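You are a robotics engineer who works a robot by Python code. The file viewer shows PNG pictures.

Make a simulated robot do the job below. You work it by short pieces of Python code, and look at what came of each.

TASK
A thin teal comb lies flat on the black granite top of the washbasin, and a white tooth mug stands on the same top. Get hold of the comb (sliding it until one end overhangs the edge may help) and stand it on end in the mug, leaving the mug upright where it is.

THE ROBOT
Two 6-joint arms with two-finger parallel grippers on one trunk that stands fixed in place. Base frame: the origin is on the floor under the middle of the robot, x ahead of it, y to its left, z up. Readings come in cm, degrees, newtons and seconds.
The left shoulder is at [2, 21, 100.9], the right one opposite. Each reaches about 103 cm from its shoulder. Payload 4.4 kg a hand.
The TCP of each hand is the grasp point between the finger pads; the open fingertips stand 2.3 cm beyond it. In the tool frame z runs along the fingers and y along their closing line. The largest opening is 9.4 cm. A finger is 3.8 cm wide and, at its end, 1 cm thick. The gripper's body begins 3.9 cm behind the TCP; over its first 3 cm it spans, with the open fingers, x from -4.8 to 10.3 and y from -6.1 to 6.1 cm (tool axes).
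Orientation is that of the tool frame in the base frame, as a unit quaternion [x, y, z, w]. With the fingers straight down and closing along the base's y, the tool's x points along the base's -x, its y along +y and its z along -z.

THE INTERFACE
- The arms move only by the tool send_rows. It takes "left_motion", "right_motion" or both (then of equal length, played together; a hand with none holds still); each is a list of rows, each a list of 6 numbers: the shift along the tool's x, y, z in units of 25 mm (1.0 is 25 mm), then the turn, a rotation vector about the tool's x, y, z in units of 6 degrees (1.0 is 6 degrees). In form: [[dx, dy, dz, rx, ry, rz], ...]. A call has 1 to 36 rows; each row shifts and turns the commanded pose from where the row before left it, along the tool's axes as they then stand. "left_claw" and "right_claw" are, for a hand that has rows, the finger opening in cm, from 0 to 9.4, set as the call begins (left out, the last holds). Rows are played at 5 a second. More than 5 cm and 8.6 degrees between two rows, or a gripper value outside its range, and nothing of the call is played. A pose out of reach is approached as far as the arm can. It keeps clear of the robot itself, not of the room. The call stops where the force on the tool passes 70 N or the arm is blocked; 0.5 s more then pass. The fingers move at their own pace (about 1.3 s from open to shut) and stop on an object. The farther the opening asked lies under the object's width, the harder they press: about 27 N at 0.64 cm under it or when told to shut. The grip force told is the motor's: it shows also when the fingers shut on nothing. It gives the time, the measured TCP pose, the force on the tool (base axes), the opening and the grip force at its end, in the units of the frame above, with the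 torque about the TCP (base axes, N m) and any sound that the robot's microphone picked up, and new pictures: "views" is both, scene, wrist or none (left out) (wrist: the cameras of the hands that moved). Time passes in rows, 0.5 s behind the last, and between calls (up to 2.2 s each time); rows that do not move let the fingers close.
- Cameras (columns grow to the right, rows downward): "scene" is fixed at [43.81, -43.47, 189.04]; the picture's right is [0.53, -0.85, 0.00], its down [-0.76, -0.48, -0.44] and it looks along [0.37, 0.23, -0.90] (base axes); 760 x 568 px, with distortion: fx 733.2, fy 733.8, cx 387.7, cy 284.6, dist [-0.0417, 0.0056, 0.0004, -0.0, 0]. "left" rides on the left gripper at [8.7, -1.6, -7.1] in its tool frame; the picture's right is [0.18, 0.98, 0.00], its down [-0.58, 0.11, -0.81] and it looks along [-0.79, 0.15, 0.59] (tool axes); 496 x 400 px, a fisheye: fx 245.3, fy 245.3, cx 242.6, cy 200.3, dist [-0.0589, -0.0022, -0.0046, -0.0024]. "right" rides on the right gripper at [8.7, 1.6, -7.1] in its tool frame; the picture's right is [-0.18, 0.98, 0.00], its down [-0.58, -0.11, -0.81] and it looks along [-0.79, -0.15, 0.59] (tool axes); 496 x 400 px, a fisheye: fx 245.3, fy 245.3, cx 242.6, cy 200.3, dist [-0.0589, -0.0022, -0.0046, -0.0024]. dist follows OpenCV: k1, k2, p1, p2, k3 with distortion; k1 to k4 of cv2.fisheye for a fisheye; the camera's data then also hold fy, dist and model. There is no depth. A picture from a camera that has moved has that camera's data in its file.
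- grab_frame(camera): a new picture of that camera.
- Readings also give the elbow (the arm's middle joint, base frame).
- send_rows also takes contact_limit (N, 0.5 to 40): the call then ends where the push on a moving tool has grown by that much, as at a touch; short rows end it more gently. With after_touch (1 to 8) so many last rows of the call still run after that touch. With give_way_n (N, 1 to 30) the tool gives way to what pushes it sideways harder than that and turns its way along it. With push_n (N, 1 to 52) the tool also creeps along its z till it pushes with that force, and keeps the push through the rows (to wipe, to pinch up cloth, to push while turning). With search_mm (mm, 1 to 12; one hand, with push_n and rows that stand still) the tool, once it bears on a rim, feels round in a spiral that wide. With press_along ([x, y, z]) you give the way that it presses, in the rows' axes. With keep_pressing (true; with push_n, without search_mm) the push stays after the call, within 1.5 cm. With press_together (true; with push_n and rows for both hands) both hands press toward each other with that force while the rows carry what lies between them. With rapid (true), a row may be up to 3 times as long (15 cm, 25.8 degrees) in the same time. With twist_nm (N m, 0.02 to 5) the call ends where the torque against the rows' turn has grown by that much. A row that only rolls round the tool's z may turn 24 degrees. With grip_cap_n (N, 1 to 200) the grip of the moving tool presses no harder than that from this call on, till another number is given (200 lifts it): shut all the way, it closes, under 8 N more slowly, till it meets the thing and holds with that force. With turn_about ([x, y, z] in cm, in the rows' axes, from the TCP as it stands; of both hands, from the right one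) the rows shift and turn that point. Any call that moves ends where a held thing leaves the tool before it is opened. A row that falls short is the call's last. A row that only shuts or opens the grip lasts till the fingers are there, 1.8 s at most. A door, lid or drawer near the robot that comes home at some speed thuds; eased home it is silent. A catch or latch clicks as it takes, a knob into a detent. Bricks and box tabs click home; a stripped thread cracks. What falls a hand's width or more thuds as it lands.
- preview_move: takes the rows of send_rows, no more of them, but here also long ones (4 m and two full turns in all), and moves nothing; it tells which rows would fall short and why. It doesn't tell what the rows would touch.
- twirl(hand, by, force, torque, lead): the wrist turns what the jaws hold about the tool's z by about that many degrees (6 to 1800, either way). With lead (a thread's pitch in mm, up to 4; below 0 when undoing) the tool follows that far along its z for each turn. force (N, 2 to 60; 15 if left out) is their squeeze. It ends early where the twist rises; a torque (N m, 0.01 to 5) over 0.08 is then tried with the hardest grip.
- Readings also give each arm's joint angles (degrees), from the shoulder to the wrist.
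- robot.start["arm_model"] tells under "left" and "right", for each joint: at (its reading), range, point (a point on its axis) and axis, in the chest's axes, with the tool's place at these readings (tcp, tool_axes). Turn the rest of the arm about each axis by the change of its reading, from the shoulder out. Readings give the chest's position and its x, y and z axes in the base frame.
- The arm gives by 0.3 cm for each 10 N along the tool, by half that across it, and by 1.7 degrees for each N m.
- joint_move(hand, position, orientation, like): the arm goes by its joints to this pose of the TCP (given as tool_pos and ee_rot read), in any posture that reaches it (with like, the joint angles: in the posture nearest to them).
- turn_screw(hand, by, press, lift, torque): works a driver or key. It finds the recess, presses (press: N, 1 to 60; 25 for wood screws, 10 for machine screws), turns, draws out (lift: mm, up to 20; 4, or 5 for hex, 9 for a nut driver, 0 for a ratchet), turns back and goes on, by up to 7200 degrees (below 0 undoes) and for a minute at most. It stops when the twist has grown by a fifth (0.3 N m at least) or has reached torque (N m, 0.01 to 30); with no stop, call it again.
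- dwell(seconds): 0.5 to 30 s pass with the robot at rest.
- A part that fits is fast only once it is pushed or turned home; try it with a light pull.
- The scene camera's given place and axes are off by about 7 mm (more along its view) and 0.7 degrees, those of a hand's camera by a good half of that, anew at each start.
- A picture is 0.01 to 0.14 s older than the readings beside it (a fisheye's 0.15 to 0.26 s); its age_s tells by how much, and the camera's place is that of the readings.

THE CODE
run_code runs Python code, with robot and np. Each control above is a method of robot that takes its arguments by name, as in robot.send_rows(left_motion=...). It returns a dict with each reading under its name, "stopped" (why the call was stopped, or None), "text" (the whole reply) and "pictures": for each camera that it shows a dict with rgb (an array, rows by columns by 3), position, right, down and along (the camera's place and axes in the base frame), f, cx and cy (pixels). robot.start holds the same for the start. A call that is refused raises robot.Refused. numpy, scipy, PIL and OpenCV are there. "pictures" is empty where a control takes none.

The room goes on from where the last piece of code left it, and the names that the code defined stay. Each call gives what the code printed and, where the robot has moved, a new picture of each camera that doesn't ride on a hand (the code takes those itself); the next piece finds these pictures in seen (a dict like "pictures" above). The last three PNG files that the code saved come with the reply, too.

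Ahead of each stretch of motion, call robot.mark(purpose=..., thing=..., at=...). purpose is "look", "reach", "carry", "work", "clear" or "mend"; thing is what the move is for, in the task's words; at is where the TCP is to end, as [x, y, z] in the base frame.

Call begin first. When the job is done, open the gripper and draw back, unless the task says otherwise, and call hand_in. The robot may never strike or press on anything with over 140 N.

Request:
begin()

```text
The code runs in /workdir/runs/start0.
t: 0.0
left_tool_pos: [44.58, 5.51, 124.98]
left_ee_rot: [0.174, 0.985, -0.001, 0.0]
left_wrist_force: [1.0, -0.8, 0.1]
left_torque: [-0.01, -0.02, 0.02]
left_opening: 9.39
left_grasp_force: 0.1
left_joint angles: [-41.8, 13.5, 0.0, 101.8, -15.0, 78.6, 26.4]
left_elbow: [13.37, 26.89, 145.97]
right_tool_pos: [47.81, -54.47, 127.13]
right_ee_rot: [0.175, 0.985, 0.001, 0.002]
right_wrist_force: [0.1, -0.3, 0.1]
right_torque: [-0.01, 0.04, 0.01]
right_opening: 9.4
right_grasp_force: 0.0
right_joint angles: [11.9, 8.9, 0.0, 80.1, -19.5, 86.8, 8.5]
right_elbow: [13.22, -38.66, 142.73]
chest position: [-0.07, -0.0, 100.95]
chest axes: [[1.0, 0.0, 0.0], [0.0, 1.0, 0.0], [0.0, 0.0, 1.0]]
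at 0 s; pictures: scene
```

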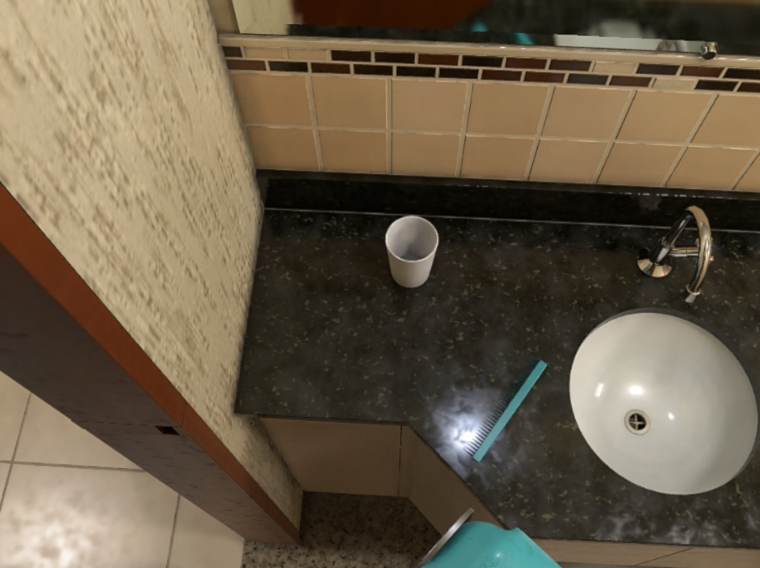

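```python
from PIL import Image
import cv2
print(robot.start.keys())
print(robot.start['arm_model'])
P={}
for c in ['scene','left','right']:
    r=robot.grab_frame(camera=c)
    P[c]=r['pictures'][c]
    print(c,{k:v for k,v in P[c].items() if k!='rgb'})
    Image.fromarray(P[c]['rgb']).resize((P[c]['rgb'].shape[1]*2,P[c]['rgb'].shape[0]*2),Image.LANCZOS).save(c+'.png')
```

```text
dict_keys(['stopped', 'text', 't', 'left_tool_pos', 'left_ee_rot', 'left_wrist_force', 'left_torque', 'left_opening', 'left_grasp_force', 'left_joint angles', 'left_elbow', 'right_tool_pos', 'right_ee_rot', 'right_wrist_force', 'right_torque', 'right_opening', 'right_grasp_force', 'right_joint angles', 'right_elbow', 'chest position', 'chest axes', 'pictures', 'arm_model'])
{'left': {'at': [-41.76, 13.51, 0.0, 101.85, -15.03, 78.64, 26.41], 'range': [[-129.0, 129.0], [-84.0, 118.0], [0.0, 0.0], [2.0, 147.0], [-164.0, 164.0], [-115.0, 115.0], [-172.0, 172.0]], 'point': [[2.0, 14.84, -16.77], [2.0, 20.96, 0.0], [4.44, 23.59, 13.56], [13.12, 26.9, 45.22], [22.42, 18.63, 46.78], [44.53, 5.54, 41.83], [44.53, 5.53, 34.83]], 'axis': [[0.0, 0.3429, 0.9394], [0.666, 0.7007, -0.2558], [0.0, 0.0, 0.0], [0.666, 0.7007, -0.2558], [-0.6741, 0.7122, 0.1959], [0.7261, 0.6876, -0.0015], [0.0004, 0.0018, 1.0]], 'slides': [False, False, False, False, False, False, False], 'tcp': [44.52, 5.51, 24.13], 'tool_axes': [[-0.9388, 0.3444, -0.0002], [0.3444, 0.9388, -0.0018], [-0.0004, -0.0018, -1.0]]}, 'right': {'at': [11.89, 8.87, 0.0, 80.1, -19.53, 86.75, 8.54], 'range': [[-129.0, 129.0], [-84.0, 118.0], [0.0, 0.0], [2.0, 147.0], [-164.0, 164.0], [-115.0, 115.0], [-172.0, 172.0]], 'point': [[2.0, -14.84, -16.77], [2.0, -20.96, 0.0], [4.12, -26.13, 12.87], [13.02, -38.77, 42.01], [24.55, -42.52, 45.23], [47.78, -54.47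, 43.86], [47.8, -54.46, 36.86]], 'axis': [[0.0, 0.3429, -0.9394], [0.206, 0.9192, 0.3355], [0.0, 0.0, 0.0], [0.206, 0.9192, 0.3355], [0.9784, -0.1996, -0.0538], [0.2, 0.9798, 0.0019], [0.0032, 0.0013, -1.0]], 'slides': [False, False, False, False, False, False, False], 'tcp': [47.84, -54.45, 26.16], 'tool_axes': [[-0.9393, 0.3433, -0.0026], [0.3433, 0.9392, 0.0023], [0.0032, 0.0013, -1.0]]}}
scene {'position': array([ 43.81, -43.47, 189.04]), 'right': array([ 0.534 , -0.8455,  0.    ]), 'down': array([-0.7602, -0.4802, -0.4377]), 'along': array([ 0.3701,  0.2338, -0.8991]), 'f': 733.2, 'cx': 387.7, 'cy': 284.6, 'fy': 733.8, 'dist': array([-0.0417,  0.0056,  0.0004, -0.    ,  0.    ]), 'model': 'radial', 'age_s': 0.099}
left {'position': array([ 35.83,   7.14, 132.23]), 'right': array([ 0.1653,  0.9863, -0.0014]), 'down': array([ 0.5829, -0.0965,  0.8068]), 'along': array([ 0.7956, -0.1342, -0.5908]), 'f': 245.3, 'cx': 242.6, 'cy': 200.3, 'fy': 245.3, 'dist': array([-0.0589, -0.0022, -0.0046, -0.0024]), 'model': 'fisheye', 'age_s': 0.201}
right {'position': array([ 40.1 , -49.86, 134.22]), 'right': array([0.5105, 0.8599, 0.0021]), 'down': array([ 0.5055, -0.3022,  0.8081]), 'along': array([ 0.6956, -0.4115, -0.5889]), 'f': 245.3, 'cx': 242.6, 'cy': 200.3, 'fy': 245.3, 'dist': array([-0.0589, -0.0022, -0.0046, -0.0024]), 'model': 'fisheye', 'age_s': 0.197}
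at 0 s; pictures: scene.png, left.png, right.png
```

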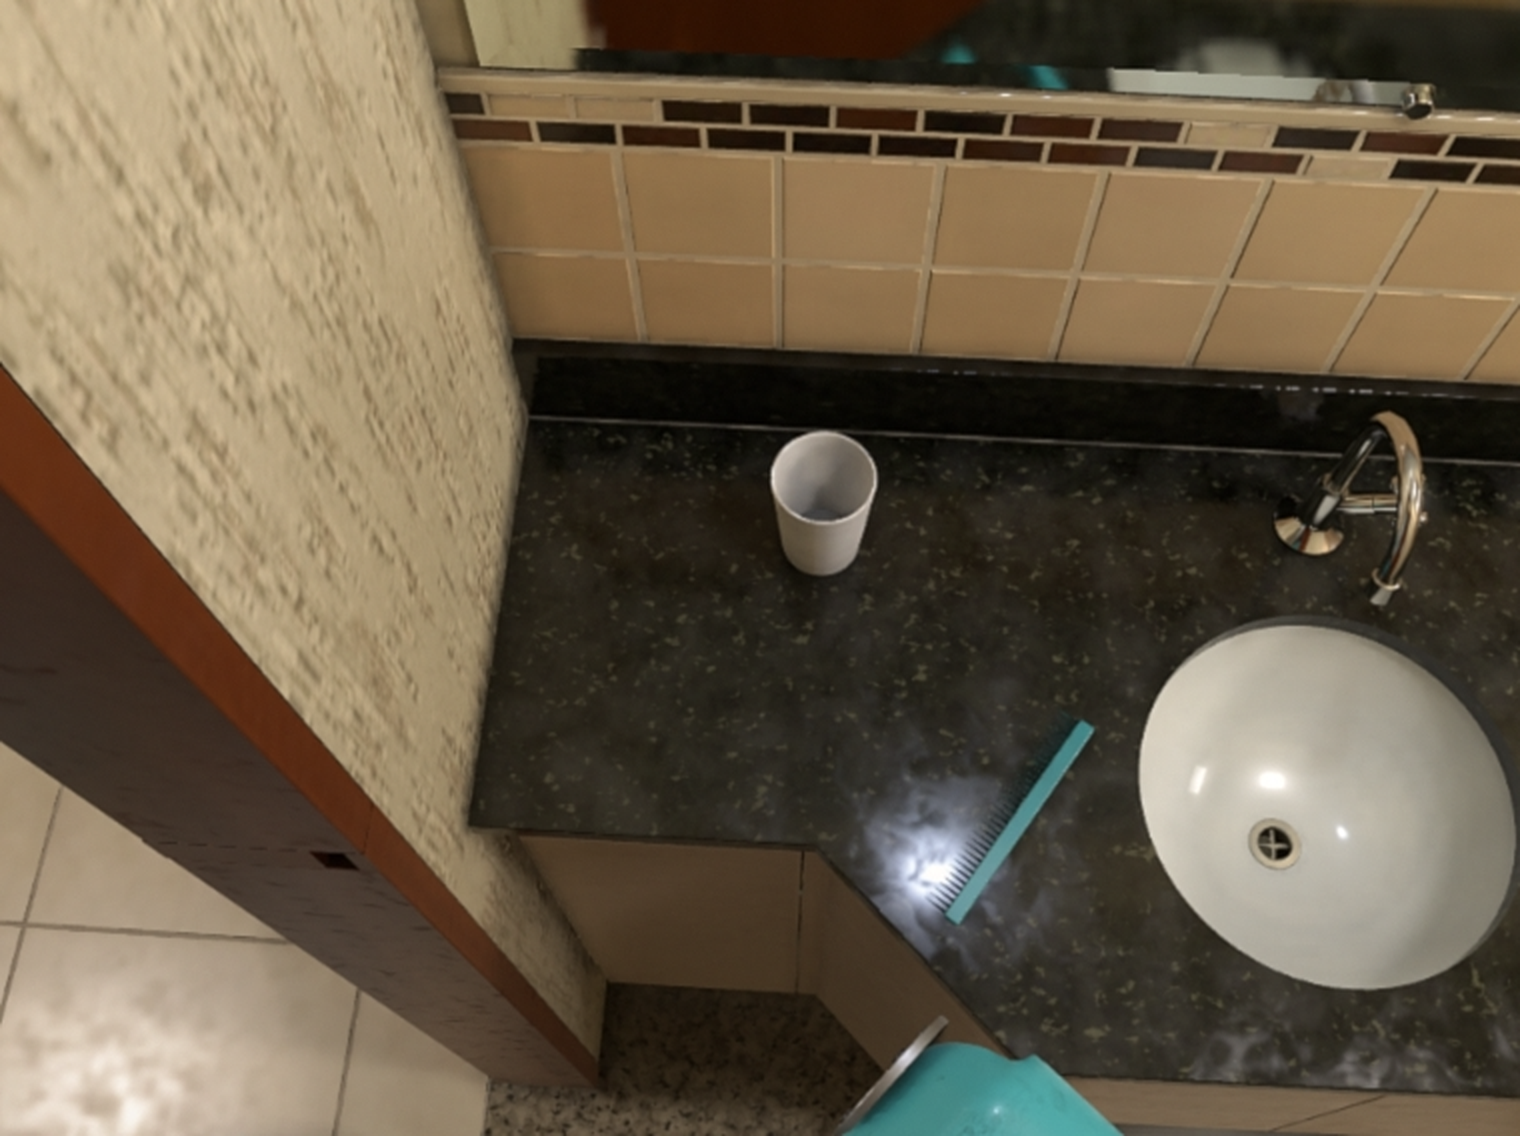

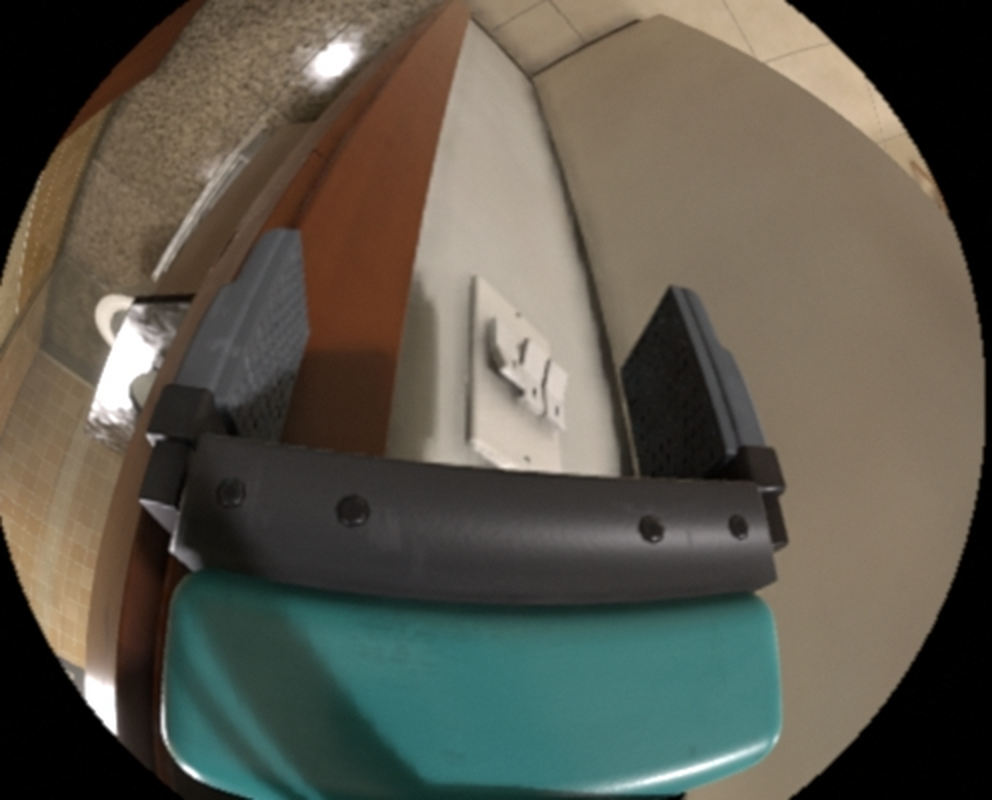

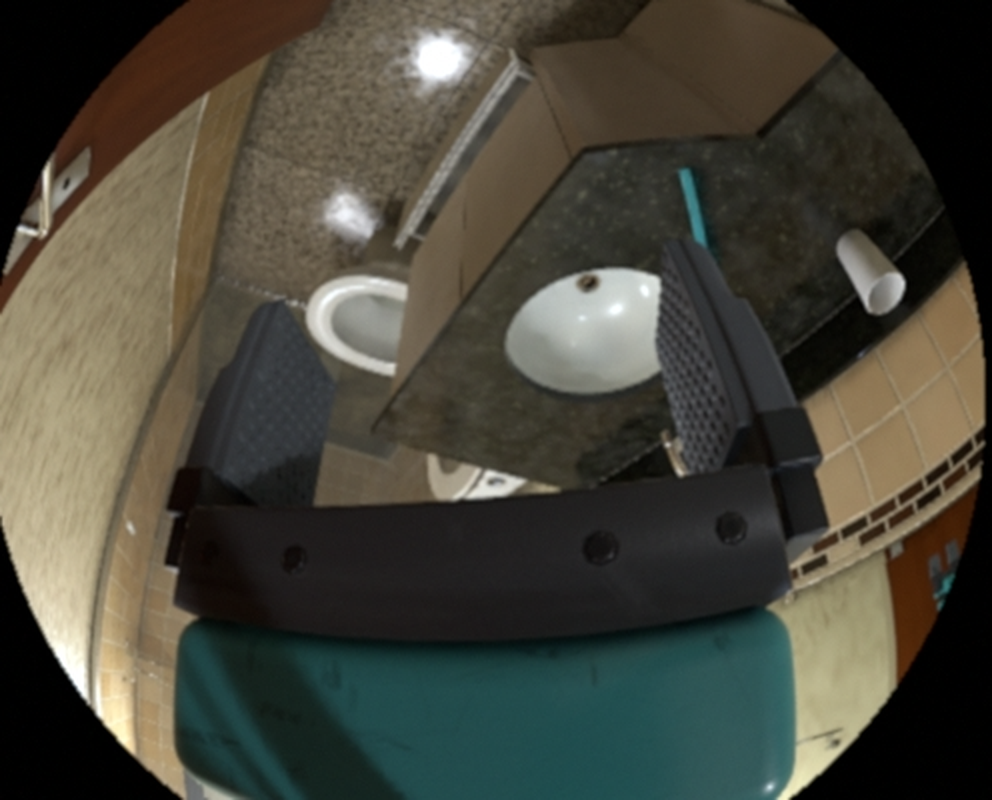

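```python
from scipy.spatial.transform import Rotation as Rot
def K(p): return np.array([[p['f'],0,p['cx']],[0,p.get('fy',p['f']),p['cy']],[0,0,1.]])
def Rc(p): return np.array([p['right'],p['down'],p['along']]).T
def ray(p,u,v):
    pt=np.array([[[u,v]]],float)
    if p['model']=='fisheye': n=cv2.fisheye.undistortPoints(pt,K(p),np.array(p['dist'],float))[0,0]
    else: n=cv2.undistortPoints(pt,K(p),np.array(p['dist'],float))[0,0]
    d=Rc(p)@np.array([n[0],n[1],1]); return np.array(p['position'],float),d/np.linalg.norm(d)
def proj(p,X):
    X=np.atleast_2d(np.array(X,float)); c=(X-p['position'])@Rc(p)
    if p['model']=='fisheye': return cv2.fisheye.projectPoints(c[None],np.zeros(3),np.zeros(3),K(p),np.array(p['dist'],float))[0].reshape(-1,2)
    return cv2.projectPoints(c,np.zeros(3),np.zeros(3),K(p),np.array(p['dist'],float))[0].reshape(-1,2)
def onz(p,u,v,z):
    o,d=ray(p,u,v); return o+d*(z-o[2])/d[2]
def tri(*rs):
    A=np.zeros((3,3));b=np.zeros(3)
    for o,d in rs:
        M=np.eye(3)-np.outer(d,d);A+=M;b+=M@o
    X=np.linalg.solve(A,b)
    return X,[round(float(np.linalg.norm(np.cross(X-o,d))),2) for o,d in rs]
def crop(p,x0,y0,x1,y1,s,name,gamma=1.0,step=10):
    im=p['rgb'][y0:y1,x0:x1].astype(float)/255
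    im=(im**gamma*255).astype(np.uint8)
    im=cv2.resize(im,None,fx=s,fy=s,interpolation=cv2.INTER_CUBIC)
    for x in range((x0+step-1)//step*step,x1,step):
        X=int((x-x0+.5)*s); cv2.line(im,(X,0),(X,8),(255,255,0),1); cv2.putText(im,str(x),(X-12,20),0,.35,(255,255,0),1)
    for y in range((y0+step-1)//step*step,y1,step):
        Y=int((y-y0+.5)*s); cv2.line(im,(0,Y),(8,Y),(255,255,0),1); cv2.putText(im,str(y),(10,Y+4),0,.35,(255,255,0),1)
    Image.fromarray(im).save(name)
np.set_printoptions(precision=2,suppress=True)
crop(P['scene'],390,340,580,550,5,'a.png',.7)
crop(P['right'],270,40,470,180,6,'b.png',.7)
crop(P['scene'],370,200,460,300,9,'c.png',.9)
```

```text
at 0 s; pictures: a.png, b.png, c.png
```

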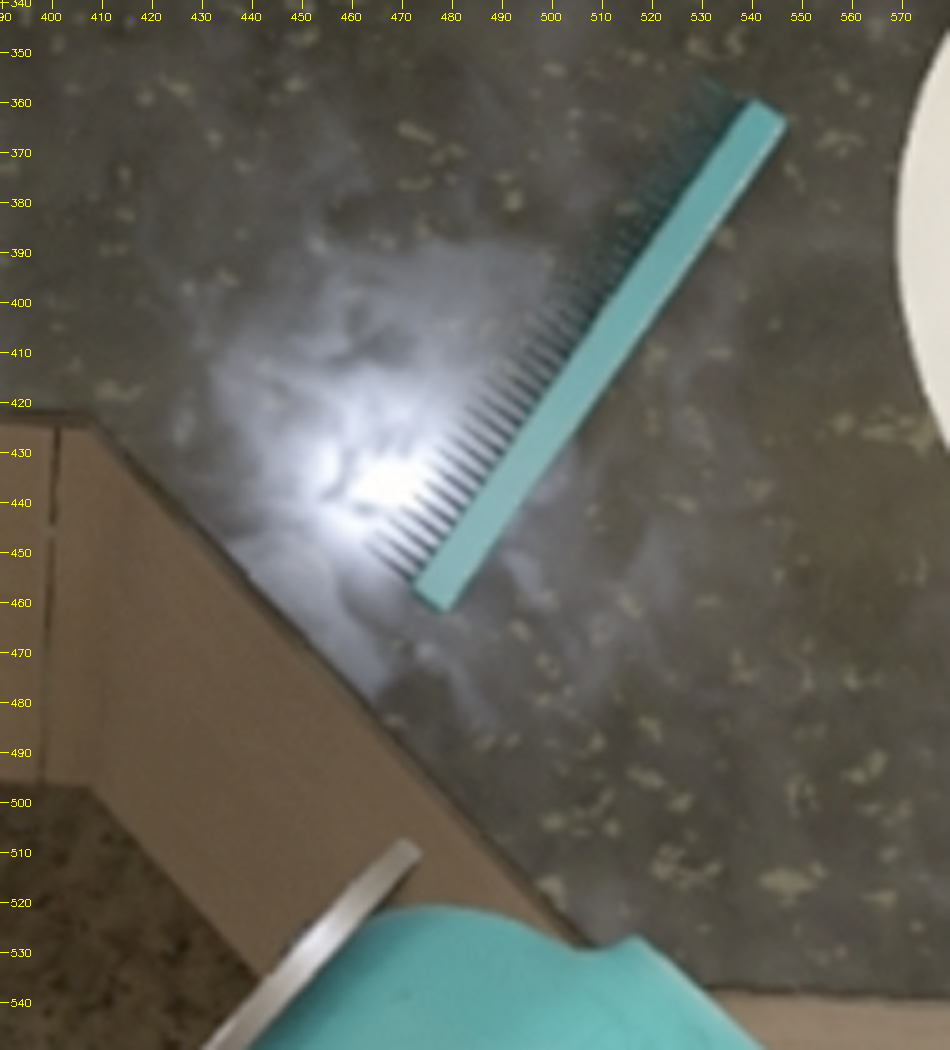

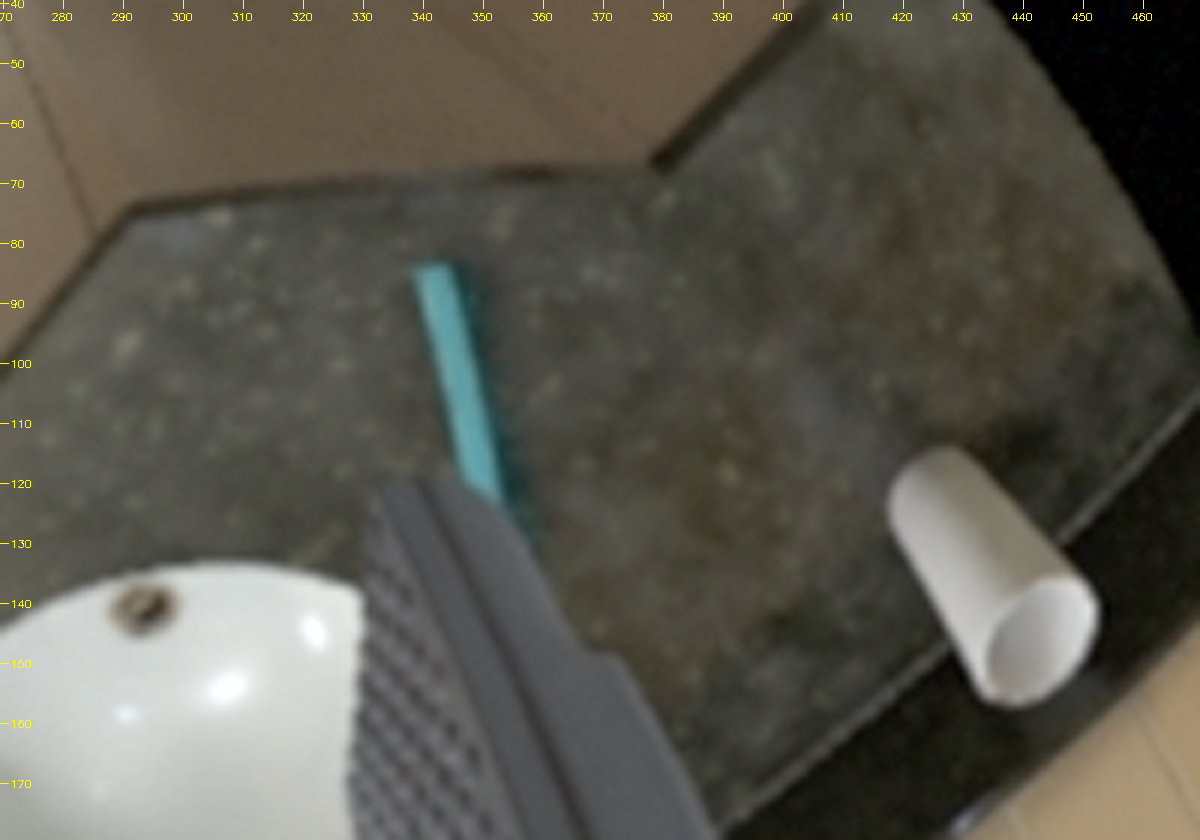

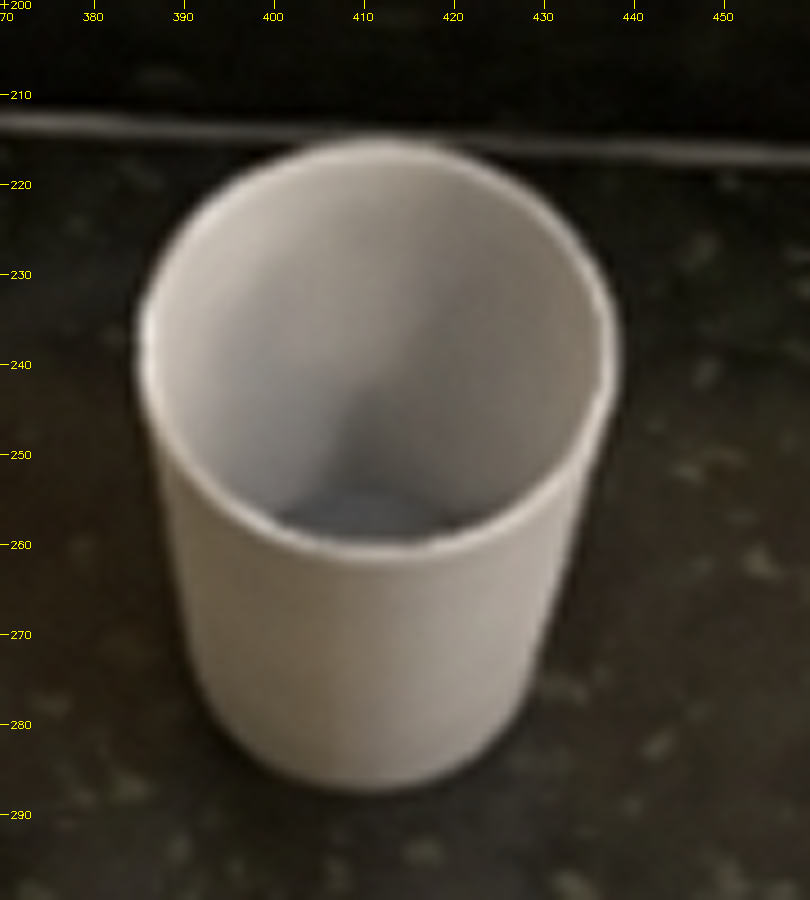

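```python
S=P['scene'];R0=P['right']
for n,a,b in [('combend',(475.5,459.5),(342,83.6)),('inner corner',(408.5,423),(380.3,69.3)),('mug rim',(411.6,238.4),(443,146)),('drain',(637.5,421.8),(293.6,141)),('outer corner',(513,536.5),(292.5,75.8))]:
    print(n,tri(ray(S,*a),ray(R0,*b)))
for z in (80,84,88):
    print(z)
    for n,a in [('near',(475.5,459.5)),('far',(543.8,361.7)),('nb',(478.6,462)),('nf',(472.3,457.2)),('tooth',(462,448)),('in',(408.5,423)),('edge',(508,528)),('edge2',(535,537.5)),('edge3',(760,548)),('left',(236,412)),('mugbase',(410,271)),('back',(265,208)),('back',(760,232))]:
        print('  ',n,onz(S,*a,z))
    for n,a in [('near',(342,83.6)),('in',(380.3,69.3)),('out',(292.5,75.8))]:
        print('  R',n,onz(R0,*a,z))
```

```text
combend (array([ 69.49, -41.82,  87.18]), [0.14, 0.14])
inner corner (array([ 69.05, -31.2 ,  86.88]), [0.15, 0.15])
mug rim (array([ 89.66, -18.68,  97.38]), [0.1, 0.1])
drain (array([ 92.04, -60.97,  73.62]), [0.29, 0.29])
outer corner (array([ 63.14, -51.23,  87.49]), [0.29, 0.29])
80
   near [ 71.25 -41.57  80.  ]
   far [ 90.42 -43.14  80.  ]
   nb [ 71.17 -42.14  80.  ]
   nf [ 71.29 -41.    80.  ]
   tooth [ 71.67 -39.01  80.  ]
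   in [ 70.66 -30.24  80.  ]
   edge [ 65.17 -50.34  80.  ]
   edge2 [ 66.06 -54.23  80.  ]
   edge3 [ 81.76 -82.33  80.  ]
   left [58.   -7.06 80.  ]
   mugbase [ 92.82 -16.92  80.  ]
   back [89.82 10.93 80.  ]
   back [131.74 -64.26  80.  ]
  R near [ 74.05 -40.74  80.  ]
  R in [ 73.37 -28.62  80.  ]
  R out [ 66.89 -51.78  80.  ]
84
   near [ 70.24 -41.64  84.  ]
   far [ 88.71 -43.16  84.  ]
   nb [ 70.16 -42.19  84.  ]
   nf [ 70.28 -41.09  84.  ]
   tooth [ 70.65 -39.18  84.  ]
   in [ 69.67 -30.73  84.  ]
   edge [ 64.39 -50.08  84.  ]
   edge2 [ 65.25 -53.83  84.  ]
   edge3 [ 80.37 -80.9   84.  ]
   left [57.48 -8.4  84.  ]
   mugbase [ 91.02 -17.89  84.  ]
   back [88.13  8.94 84.  ]
   back [128.51 -63.5   84.  ]
  R near [ 71.55 -41.41  84.  ]
  R in [ 70.92 -30.19  84.  ]
  R out [ 64.91 -51.64  84.  ]
88
   near [ 69.23 -41.71  88.  ]
   far [ 87.   -43.17  88.  ]
   nb [ 69.16 -42.24  88.  ]
   nf [ 69.28 -41.18  88.  ]
   tooth [ 69.63 -39.34  88.  ]
   in [ 68.69 -31.21  88.  ]
   edge [ 63.6  -49.83  88.  ]
   edge2 [ 64.43 -53.44  88.  ]
   edge3 [ 78.98 -79.48  88.  ]
   left [56.96 -9.73 88.  ]
   mugbase [ 89.22 -18.86  88.  ]
   back [86.45  6.94 88.  ]
   back [125.29 -62.74  88.  ]
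  R near [ 69.04 -42.09  88.  ]
  R in [ 68.46 -31.76  88.  ]
  R out [ 62.93 -51.5   88.  ]
at 0 s; pictures: none, as the robot has not moved
```

```python
for n,a in [('jamb floor a',(300,541)),('jamb floor b',(245,538)),('wall floor',(303,491))]:
    print(n,onz(S,*a,0))
for z in (100,120,140,150):
    print(z,[onz(S,*a,z) for a in [(0,182),(0,243),(0,370),(185,402),(180,425)]])
print('tap',onz(S,654,262,87),onz(S,695,210,110))
AM=robot.start['arm_model']['right']; CH=np.array(robot.start['chest position'])
def fk(q):
    pts=np.array(AM['point'],float);ax=np.array(AM['axis'],float);tcp=np.array(AM['tcp'],float);T=np.array(AM['tool_axes'],float).T
    R=np.eye(3);t=np.zeros(3);out=[]
    for i in range(7):
        out.append(R@pts[i]+t+CH)
        if np.linalg.norm(ax[i])<.5: continue
        Ri=Rot.from_rotvec(ax[i]/np.linalg.norm(ax[i])*np.radians(q[i]-AM['at'][i])).as_matrix()
        t=t+R@(pts[i]-Ri@pts[i]);R=R@Ri
    return R@tcp+t+CH,R@T,np.array(out)
from scipy.optimize import least_squares
from scipy.spatial.transform import Slerp
def ik(p,Rm,q0):
    idx=[0,1,3,4,5,6];rg=np.array(AM['range'])[idx]
    def f(x):
        q=np.zeros(7);q[idx]=x;a,b,_=fk(q)
        return np.r_[a-p,20*Rot.from_matrix(b@Rm.T).as_rotvec()]
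    s=least_squares(f,np.clip(np.array(q0)[idx],rg[:,0]+.01,rg[:,1]-.01),bounds=(rg[:,0],rg[:,1]))
    q=np.zeros(7);q[idx]=s.x;return q,np.linalg.norm(s.fun)
def Rdown(az):
    a=np.radians(az);x=-np.array([np.cos(a),np.sin(a),0]);z=np.array([0,0,-1.]);return np.array([x,np.cross(z,x),z]).T
def Rhor(az,pitch=0):
    a=np.radians(az);p=np.radians(pitch);z=np.array([np.cos(a)*np.cos(p),np.sin(a)*np.cos(p),-np.sin(p)]);x=np.array([np.cos(a)*np.sin(p),np.sin(a)*np.sin(p),np.cos(p)]);return np.array([x,np.cross(z,x),z]).T
qg,e=ik(np.array([72.5,-41.1,89.3]),Rdown(-4.7),AM['at']);print(qg,e,fk(qg)[2])
for az in (10,25,40,55,70,85):
    Rf=Rhor(az);pf=np.array([89.7,-18.7,116])-2.1*Rf[:,2]
    sl=Slerp([0,1],Rot.from_matrix([Rdown(-4.7),Rf]));q=qg
    print('az',az,'turn',np.degrees((Rot.from_matrix(Rf@Rdown(-4.7).T)).magnitude()))
    for s in np.linspace(0,1,21):
        p=np.array([72.5,-41.1,100])*(1-s)+pf*s
        q,e=ik(p,sl(s).as_matrix(),q)
        if round(s*20)%5==0: print('   ',q,round(e,2),'elbow',fk(q)[2][3],'wrist',fk(q)[2][5])
    q,e=ik(pf-[0,0,13],Rf,q);print('  low',q,round(e,2),'elbow',fk(q)[2][3],'wrist',fk(q)[2][5])
```

```text
jamb floor a [ 50.79 -13.52   0.  ]
jamb floor b [44.06 -1.65  0.  ]
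wall floor [61.12 -7.19  0.  ]
100 [array([ 64.22,  36.79, 100.  ]), array([ 56.86,  29.25, 100.  ]), array([ 43.33,  15.52, 100.  ]), array([ 52.97,  -7.52, 100.  ]), array([ 50.33,  -8.86, 100.  ])]
120 [array([ 59.64,  18.76, 120.  ]), array([ 53.93,  12.92, 120.  ]), array([ 43.44,   2.27, 120.  ]), array([ 50.92, -15.6 , 120.  ]), array([ 48.87, -16.64, 120.  ])]
140 [array([ 55.05,   0.73, 140.  ]), array([ 51.  ,  -3.42, 140.  ]), array([ 43.55, -10.98, 140.  ]), array([ 48.86, -23.67, 140.  ]), array([ 47.4 , -24.41, 140.  ])]
150 [array([ 52.76,  -8.28, 150.  ]), array([ 49.53, -11.59, 150.  ]), array([ 43.6 , -17.61, 150.  ]), array([ 47.83, -27.71, 150.  ]), array([ 46.67, -28.3 , 150.  ])]
tap [111.65 -50.4   87.  ] [106.14 -50.33 110.  ]
[  8.34  48.6    0.    76.02 -24.49  54.93  10.5 ] 2.992658975627971e-14 [[  1.93 -14.84  84.18]
 [  1.93 -20.96 100.95]
 [ 12.34 -25.57 109.14]
 [ 39.32 -35.66 125.23]
 [ 51.27 -36.15 121.47]
 [ 72.5  -41.1  107.  ]
 [ 72.49 -41.1  100.  ]]
az 10 turn 169.61982587440227
    [  5.34  42.97   0.    70.83 -21.97  65.9    8.37] 0.0 elbow [ 36.65 -34.79 129.35] wrist [ 72.5 -41.1 117.7]
    [ 6.68 46.59  0.   53.84 10.08 74.58 25.19] 0.0 elbow [ 38.47 -34.98 126.87] wrist [ 74.36 -44.16 119.37]
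    [ 7.59 44.52  0.   56.3  38.97 60.78 43.49] 0.0 elbow [ 37.33 -35.84 127.95] wrist [ 72.6  -42.95 117.59]
    [ 5.57 41.72  0.   65.74 75.23 36.33 46.23] 0.0 elbow [ 35.95 -35.11 130.04] wrist [ 70.13 -35.23 115.39]
    [  1.96  43.23   0.    75.23 154.59  27.29   2.43] 0.0 elbow [ 36.93 -32.81 129.9 ] wrist [ 70.2  -22.14 116.  ]
  low [  5.77  51.71   0.    79.39 156.06  40.09  -1.94] 0.0 elbow [ 40.97 -33.5  123.79] wrist [ 70.2  -22.14 103.  ]
az 25 turn 159.11788048076363
    [  5.34  42.97   0.    70.83 -21.97  65.9    8.37] 0.0 elbow [ 36.65 -34.79 129.35] wrist [ 72.5 -41.1 117.7]
    [ 6.43 48.95  0.   49.12  8.46 81.06 24.91] 0.0 elbow [ 39.65 -34.43 125.43] wrist [ 75.74 -44.09 119.58]
    [ 7.66 48.76  0.   46.89 35.46 73.5  46.8 ] 0.0 elbow [ 39.46 -35.22 125.28] wrist [ 75.23 -43.94 118.21]
    [ 6.29 45.17  0.   56.95 63.3  50.41 58.05] 0.0 elbow [ 37.77 -34.98 127.83] wrist [ 72.96 -38.21 116.07]
    [  2.37  44.24   0.    64.59 109.05  27.34  46.4 ] 0.0 elbow [ 37.46 -32.85 129.22] wrist [ 71.76 -27.07 116.  ]
  low [  7.28  52.35   0.    69.84 122.95  37.31  27.55] 0.0 elbow [ 41.14 -34.35 123.01] wrist [ 71.76 -27.07 103.  ]
az 40 turn 148.80392408975035
    [  5.34  42.97   0.    70.83 -21.97  65.9    8.37] 0.0 elbow [ 36.65 -34.79 129.35] wrist [ 72.5 -41.1 117.7]
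    [ 6.09 51.45  0.   44.24  6.68 87.25 24.25] 0.0 elbow [ 40.83 -33.76 123.89] wrist [ 77.07 -43.87 119.76]
    [ 7.49 54.41  0.   34.64 32.85 87.19 49.65] 0.0 elbow [ 42.   -34.1  121.57] wrist [ 77.94 -44.45 118.73]
    [ 6.92 50.54  0.   44.6  56.42 66.38 66.02] 0.0 elbow [ 40.36 -34.45 124.29] wrist [ 76.36 -40.48 116.65]
    [ 3.2  47.44  0.   55.03 84.93 40.4  70.  ] 0.0 elbow [ 39.09 -32.72 127.11] wrist [ 74.53 -31.43 116.01]
  low [ 7.79 54.97  0.   59.43 96.42 44.95 52.47] 0.0 elbow [ 42.2  -34.19 121.12] wrist [ 74.53 -31.43 103.  ]
az 55 turn 138.78685862399308
    [  5.34  42.97   0.    70.83 -21.97  65.9    8.37] 0.0 elbow [ 36.65 -34.79 129.35] wrist [ 72.5 -41.1 117.7]
    [ 5.67 54.1   0.   39.12  4.71 93.2  23.23] 0.0 elbow [ 42.01 -32.97 122.22] wrist [ 78.32 -43.48 119.91]
    [  7.13  66.57   0.     7.72  32.21 107.65  55.97] 0.0 elbow [ 46.12 -31.24 112.99] wrist [ 80.68 -44.5  119.16]
    [ 7.2  59.49  0.   24.73 52.84 84.99 74.53] 0.0 elbow [ 43.96 -32.88 118.11] wrist [ 80.15 -41.96 117.15]
    [ 4.45 53.61  0.   40.8  73.48 57.84 83.31] 0.0 elbow [ 41.88 -32.27 122.84] wrist [ 78.35 -34.92 116.01]
  low [ 8.35 60.16  0.   45.89 80.33 58.96 68.96] 0.0 elbow [ 44.08 -33.54 117.34] wrist [ 78.35 -34.92 103.01]
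az 70 turn 129.19314078593547
    [  5.34  42.97   0.    70.83 -21.97  65.9    8.37] 0.0 elbow [ 36.65 -34.79 129.35] wrist [ 72.5 -41.1 117.7]
    [ 5.18 56.96  0.   33.64  2.54 99.   21.8 ] 0.0 elbow [ 43.19 -32.04 120.39] wrist [ 79.49 -42.94 120.02]
    [  6.48  67.59   0.     5.95  30.27 112.52  54.04] 1.91 elbow [ 46.44 -30.53 112.4 ] wrist [ 80.9  -43.74 119.3 ]
    [  7.25  69.45   0.     2.58  53.59 100.78  83.08] 1.89 elbow [ 46.79 -30.64 110.81] wrist [ 81.71 -42.17 117.15]
    [  5.29  68.75   0.     7.21  67.58  80.01 101.55] 0.0 elbow [ 46.81 -29.37 111.85] wrist [ 82.93 -37.31 116.01]
  low [ 8.68 70.3   0.   22.43 71.34 77.29 84.32] 0.0 elbow [ 46.82 -31.48 109.77] wrist [ 82.93 -37.31 103.01]
az 85 turn 120.17335596712763
    [  5.34  42.97   0.    70.83 -21.97  65.9    8.37] 0.0 elbow [ 36.65 -34.79 129.35] wrist [ 72.5 -41.1 117.7]
    [  4.63  60.19   0.    27.42   0.12 104.85  19.95] 0.0 elbow [ 44.4  -30.94 118.27] wrist [ 80.56 -42.27 120.12]
    [  5.56  66.98   0.     8.11  26.88 115.    50.14] 3.72 elbow [ 46.36 -30.   113.1 ] wrist [ 81.15 -42.68 119.54]
    [  6.97  69.66   0.     2.58  53.72 106.81  81.57] 4.89 elbow [ 46.87 -30.38 110.72] wrist [ 81.86 -41.7  117.  ]
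    [  5.86  71.48   0.     2.    70.44  88.99 103.56] 3.73 elbow [ 47.33 -29.1  109.65] wrist [ 83.15 -37.55 115.17]
  low [ 8.78 79.37  0.    2.   70.29 90.87 95.12] 2.79 elbow [ 48.1  -29.24 102.82] wrist [ 84.31 -37.79 102.92]
at 0 s; pictures: none, as the robot has not moved
```

```python
last=robot.start
def pose(r=None):
    r=r or last
    return np.array(r['right_tool_pos'],float),Rot.from_quat(r['right_ee_rot']).as_matrix()
def rows_from(poses,p0,R0_):
    rows=[]
    for p,Rm in poses:
        rows.append([float(v) for v in np.r_[R0_.T@(p-p0)/2.5,np.degrees(Rot.from_matrix(R0_.T@Rm).as_rotvec())/6]]);p0,R0_=p,Rm
    return rows
def ease(s): return s*s*(3-2*s)
def line(p1,R1,n,e=ease):
    p0,Ra=pose();sl=Slerp([0,1],Rot.from_matrix([Ra,R1]))
    return rows_from([(p0+(np.array(p1)-p0)*e(s),sl(min(1,e(s))).as_matrix()) for s in np.arange(1,n+1)/n],p0,Ra)
def show(r):
    print({k:r[k] for k in r if k.startswith('right') or k in('t','stopped')})
    print([l for l in r['text'].split('\n') if not l.startswith(('left','right','chest','t:'))])
def send(rows,**k):
    global last
    last=robot.send_rows(right_motion=rows,**k);show(last);return last
def big(p,name,s=2,g=.8):
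    Image.fromarray(cv2.resize(((p['rgb']/255.)**g*255).astype(np.uint8),None,fx=s,fy=s,interpolation=cv2.INTER_CUBIC)).save(name)
pre=[72.4,-41.05,94.5]
rows=line(pre,Rdown(-4.7),17)
print(robot.preview_move(right_motion=rows)['text'])
robot.mark(purpose='reach',thing='teal comb',at=pre)
send(rows,right_claw=5.5)
H1=robot.grab_frame(camera='right')['pictures']['right'];big(H1,'h.png')
```

```text
every row is in reach
{'stopped': None, 't': 3.8, 'right_tool_pos': [72.48, -40.96, 94.41], 'right_ee_rot': [0.043, 0.999, -0.001, -0.002], 'right_wrist_force': [-0.2, -0.3, 0.4], 'right_torque': [-0.01, 0.0, -0.01], 'right_opening': 5.49, 'right_grasp_force': 0.0, 'right_joint angles': [6.8, 45.5, 0.0, 74.5, -23.3, 59.8, 9.9], 'right_elbow': [38.13, -35.2, 127.34], "right joints allow a turn about the tool's z of": [160.0, -180.0]}
[]
at 4 s; pictures: scene, h.png
```

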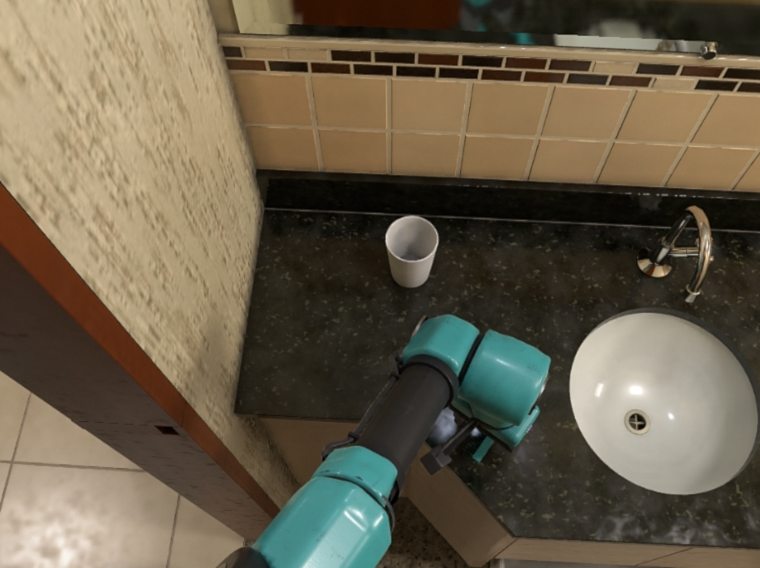

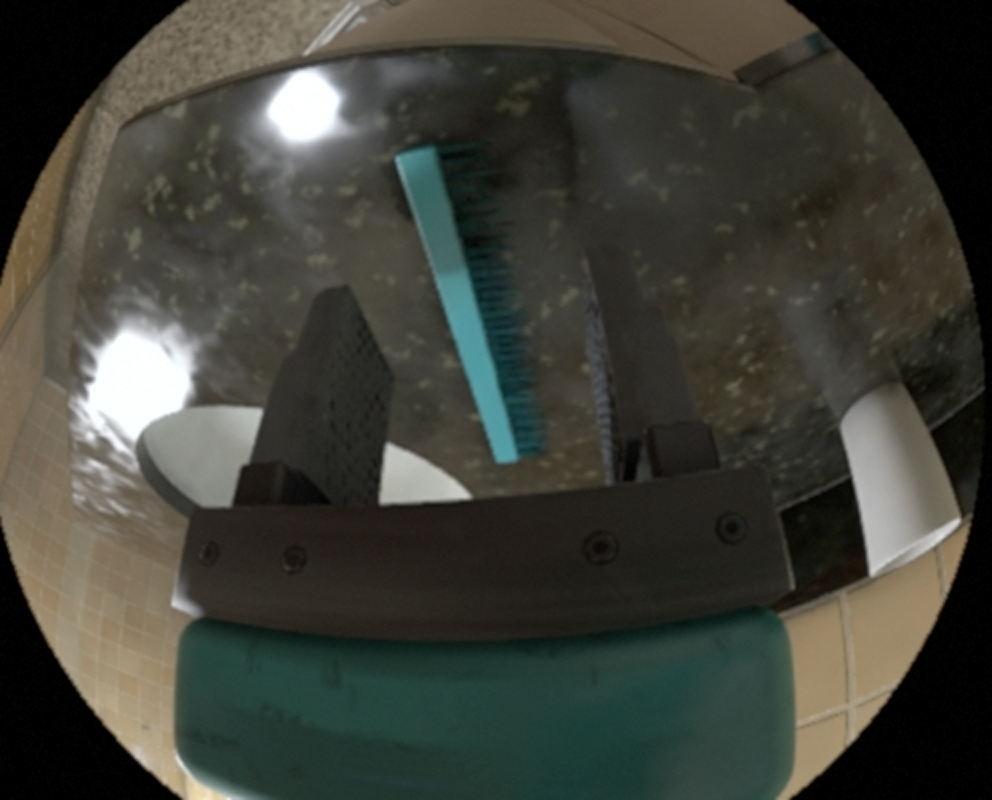

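```python
def avg(cam,n=6):
    ps=[robot.grab_frame(camera=cam)['pictures'][cam] for _ in range(n)]
    p=dict(ps[-1]);p['rgb']=np.mean([x['rgb'] for x in ps],0).astype(np.uint8);return p
H1=avg('right')
print({k:v for k,v in H1.items() if k!='rgb'})
crop(H1,180,60,280,150,9,'a.png',.55)
crop(H1,210,160,310,250,9,'b.png',.55)
crop(H1,390,170,496,300,7,'c.png',.7)
```

```text
{'position': array([ 63.9 , -38.56, 101.5 ]), 'right': array([ 0.27,  0.96, -0.  ]), 'down': array([ 0.57, -0.16,  0.8 ]), 'along': array([ 0.77, -0.22, -0.59]), 'f': 245.3, 'cx': 242.6, 'cy': 200.3, 'fy': 245.3, 'dist': array([-0.06, -0.  , -0.  , -0.  ]), 'model': 'fisheye', 'age_s': 0.187}
at 4 s; pictures: a.png, b.png, c.png
```

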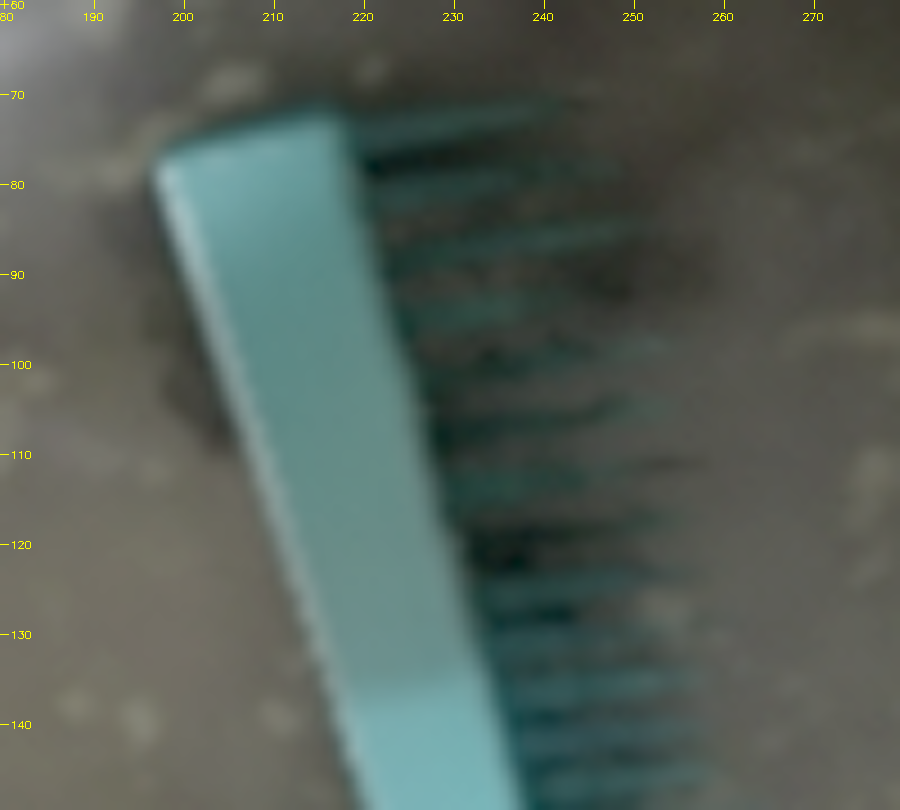

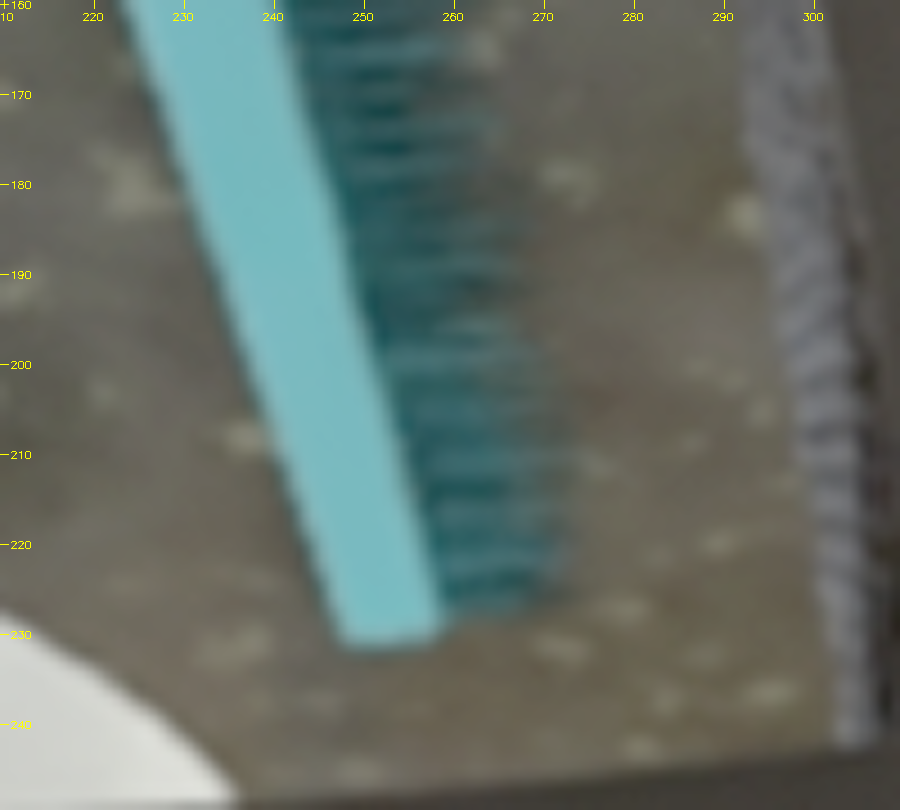

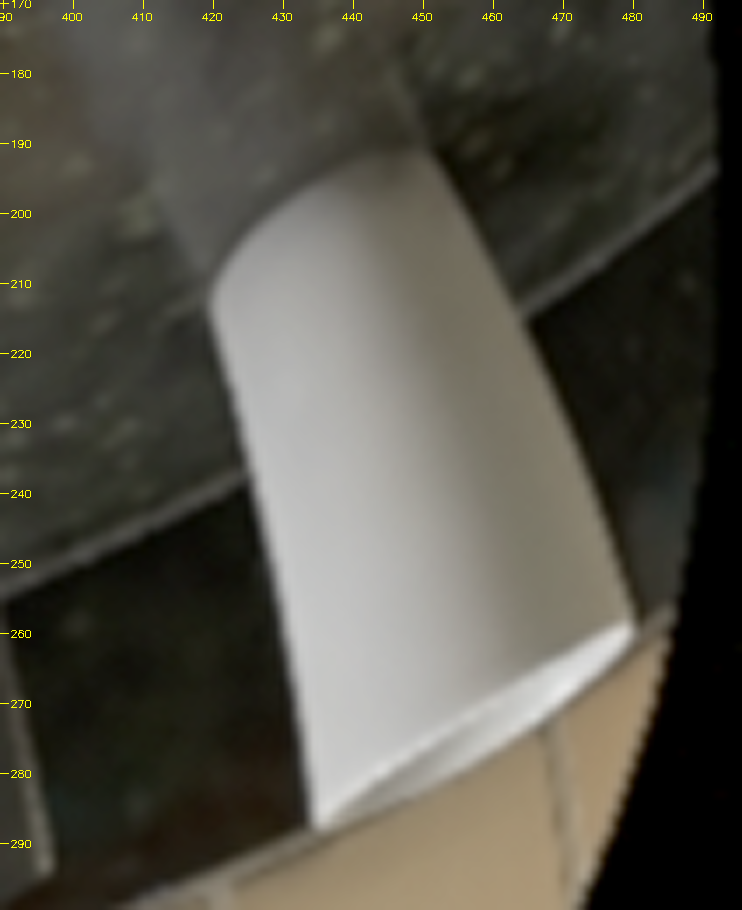

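```python
print('near',tri(ray(S,475.5,459.5),ray(R0,342,83.6),ray(H1,207.5,75.5)),tri(ray(R0,342,83.6),ray(H1,207.5,75.5)))
print('far',tri(ray(S,543.8,361.7),ray(H1,253.2,231)))
print('in',tri(ray(S,408.5,423),ray(R0,380.3,69.3),ray(H1,376.5,44)))
print('rim',tri(ray(S,411.6,238.4),ray(R0,443,146),ray(H1,457.7,273.5)))
for z in (86.8,87.2,87.6):
    a=[onz(H1,*u,z) for u in [(197,78),(217.8,73),(247.3,231.5),(259,230.5),(252,84),(258,135),(273,222)]]
    print(z,np.array(a),np.degrees(np.arctan2(*(a[2]-a[0])[[1,0]])),np.degrees(np.arctan2(*(a[3]-a[1])[[1,0]])))
p,Rm=pose()
tips=[p+Rm@np.array([x,y,2.3]) for y in(-2.75,2.75) for x in (1.9,-1.9)]
print(proj(H1,tips))
crop(H1,130,100,350,260,5,'a.png',.5)
```

```text
near (array([ 69.09, -41.98,  88.07]), [0.3, 0.13, 0.18]) (array([ 68.98, -42.12,  88.13]), [0.02, 0.02])
far (array([ 86.69, -43.43,  88.5 ]), [0.27, 0.27])
in (array([ 68.87, -31.24,  87.21]), [0.13, 0.22, 0.13])
rim (array([ 89.38, -18.92,  97.84]), [0.19, 0.19, 0.18])
86.8 [[ 69.46 -43.2   86.8 ]
 [ 69.54 -41.79  86.8 ]
 [ 89.45 -45.07  86.8 ]
 [ 89.59 -43.63  86.8 ]
 [ 70.96 -39.92  86.8 ]
 [ 75.36 -40.56  86.8 ]
 [ 88.08 -41.64  86.8 ]] -5.363000370933488 -5.2453445290610885
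87.2 [[ 69.31 -43.07  87.2 ]
 [ 69.39 -41.71  87.2 ]
 [ 88.75 -44.9   87.2 ]
 [ 88.89 -43.5   87.2 ]
 [ 70.77 -39.88  87.2 ]
 [ 75.04 -40.5   87.2 ]
 [ 87.42 -41.56  87.2 ]] -5.363000370933501 -5.245344529061083
87.6 [[ 69.15 -42.94  87.6 ]
 [ 69.24 -41.62  87.6 ]
 [ 88.06 -44.72  87.6 ]
 [ 88.19 -43.36  87.6 ]
 [ 70.58 -39.84  87.6 ]
 [ 74.73 -40.45  87.6 ]
 [ 86.77 -41.48  87.6 ]] -5.363000370933484 -5.245344529061074
[[181.32 138.81]
 [203.46 186.03]
 [292.71 121.96]
 [295.32 175.  ]]
at 4 s; pictures: a.png
```

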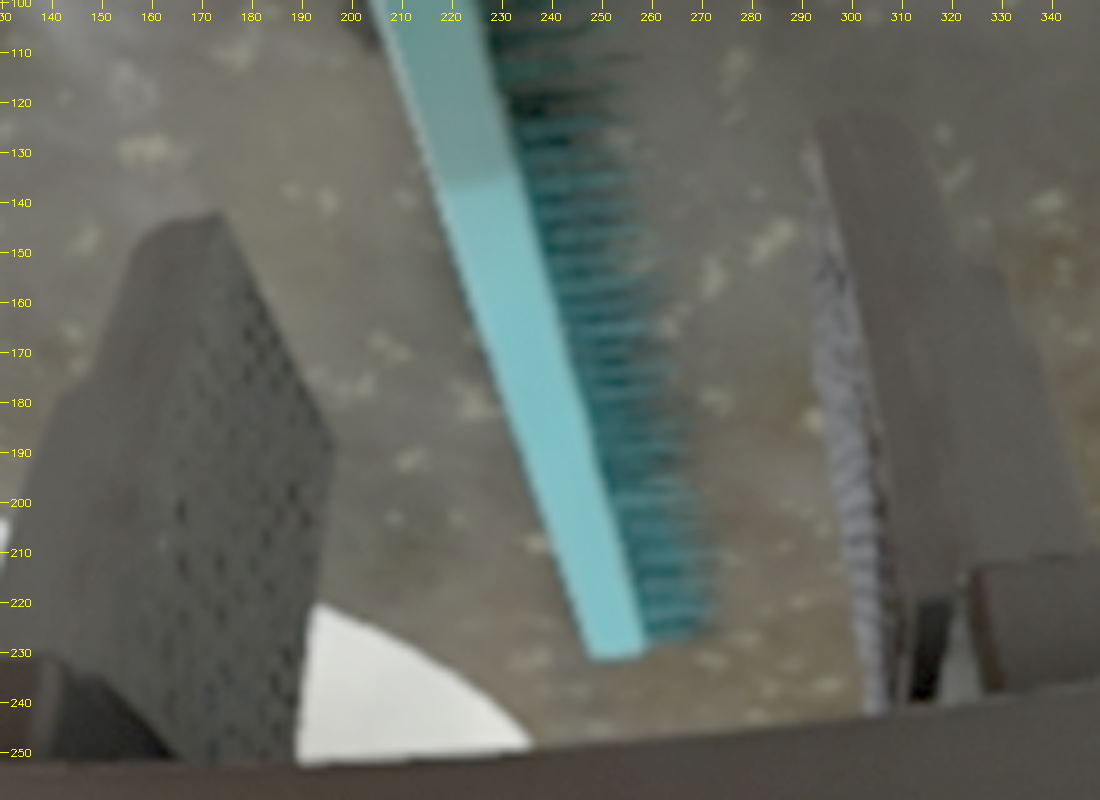

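```python
p0,Ra=pose();Rg=Rdown(-5.1);sl=Slerp([0,1],Rot.from_matrix([Ra,Rg]))
g=np.array([72.0,-41.25,90.9])
ps=[(p0+(g-p0)*s,sl(s).as_matrix()) for s in np.arange(1,8)/7]
zs=[90.6,90.4]+list(np.arange(90.27,88.8,-.13))
ps+=[(np.array([g[0],g[1],z]),Rg) for z in zs]
robot.mark(purpose='reach',thing='teal comb',at=[72.0,-41.25,89.8])
send(rows_from(ps,p0,Ra),contact_limit=3)
H2=avg('right');big(H2,'h.png');crop(H2,130,90,350,260,5,'a.png',.55)
```

```text
{'stopped': "stopped in row 14 (right hand): the force on the tool changed by as much as was asked; the commanded pose now lies on the row's line, as far along as the tool got", 't': 7.0, 'right_tool_pos': [71.85, -41.38, 90.23], 'right_ee_rot': [0.043, 0.999, 0.002, 0.001], 'right_wrist_force': [0.2, 0.6, 0.1], 'right_torque': [-0.05, 0.0, -0.01], 'right_opening': 5.49, 'right_grasp_force': 0.1, 'right_joint angles': [8.3, 47.1, 0.0, 77.4, -24.2, 54.8, 10.5], 'right_elbow': [38.77, -35.98, 126.03], "right joints allow a turn about the tool's z of": [160.0, -180.0]}
["stopped in row 14 (right hand): the force on the tool changed by as much as was asked; the commanded pose now lies on the row's line, as far along as the tool got"]
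at 7 s; pictures: scene, h.png, a.png
```

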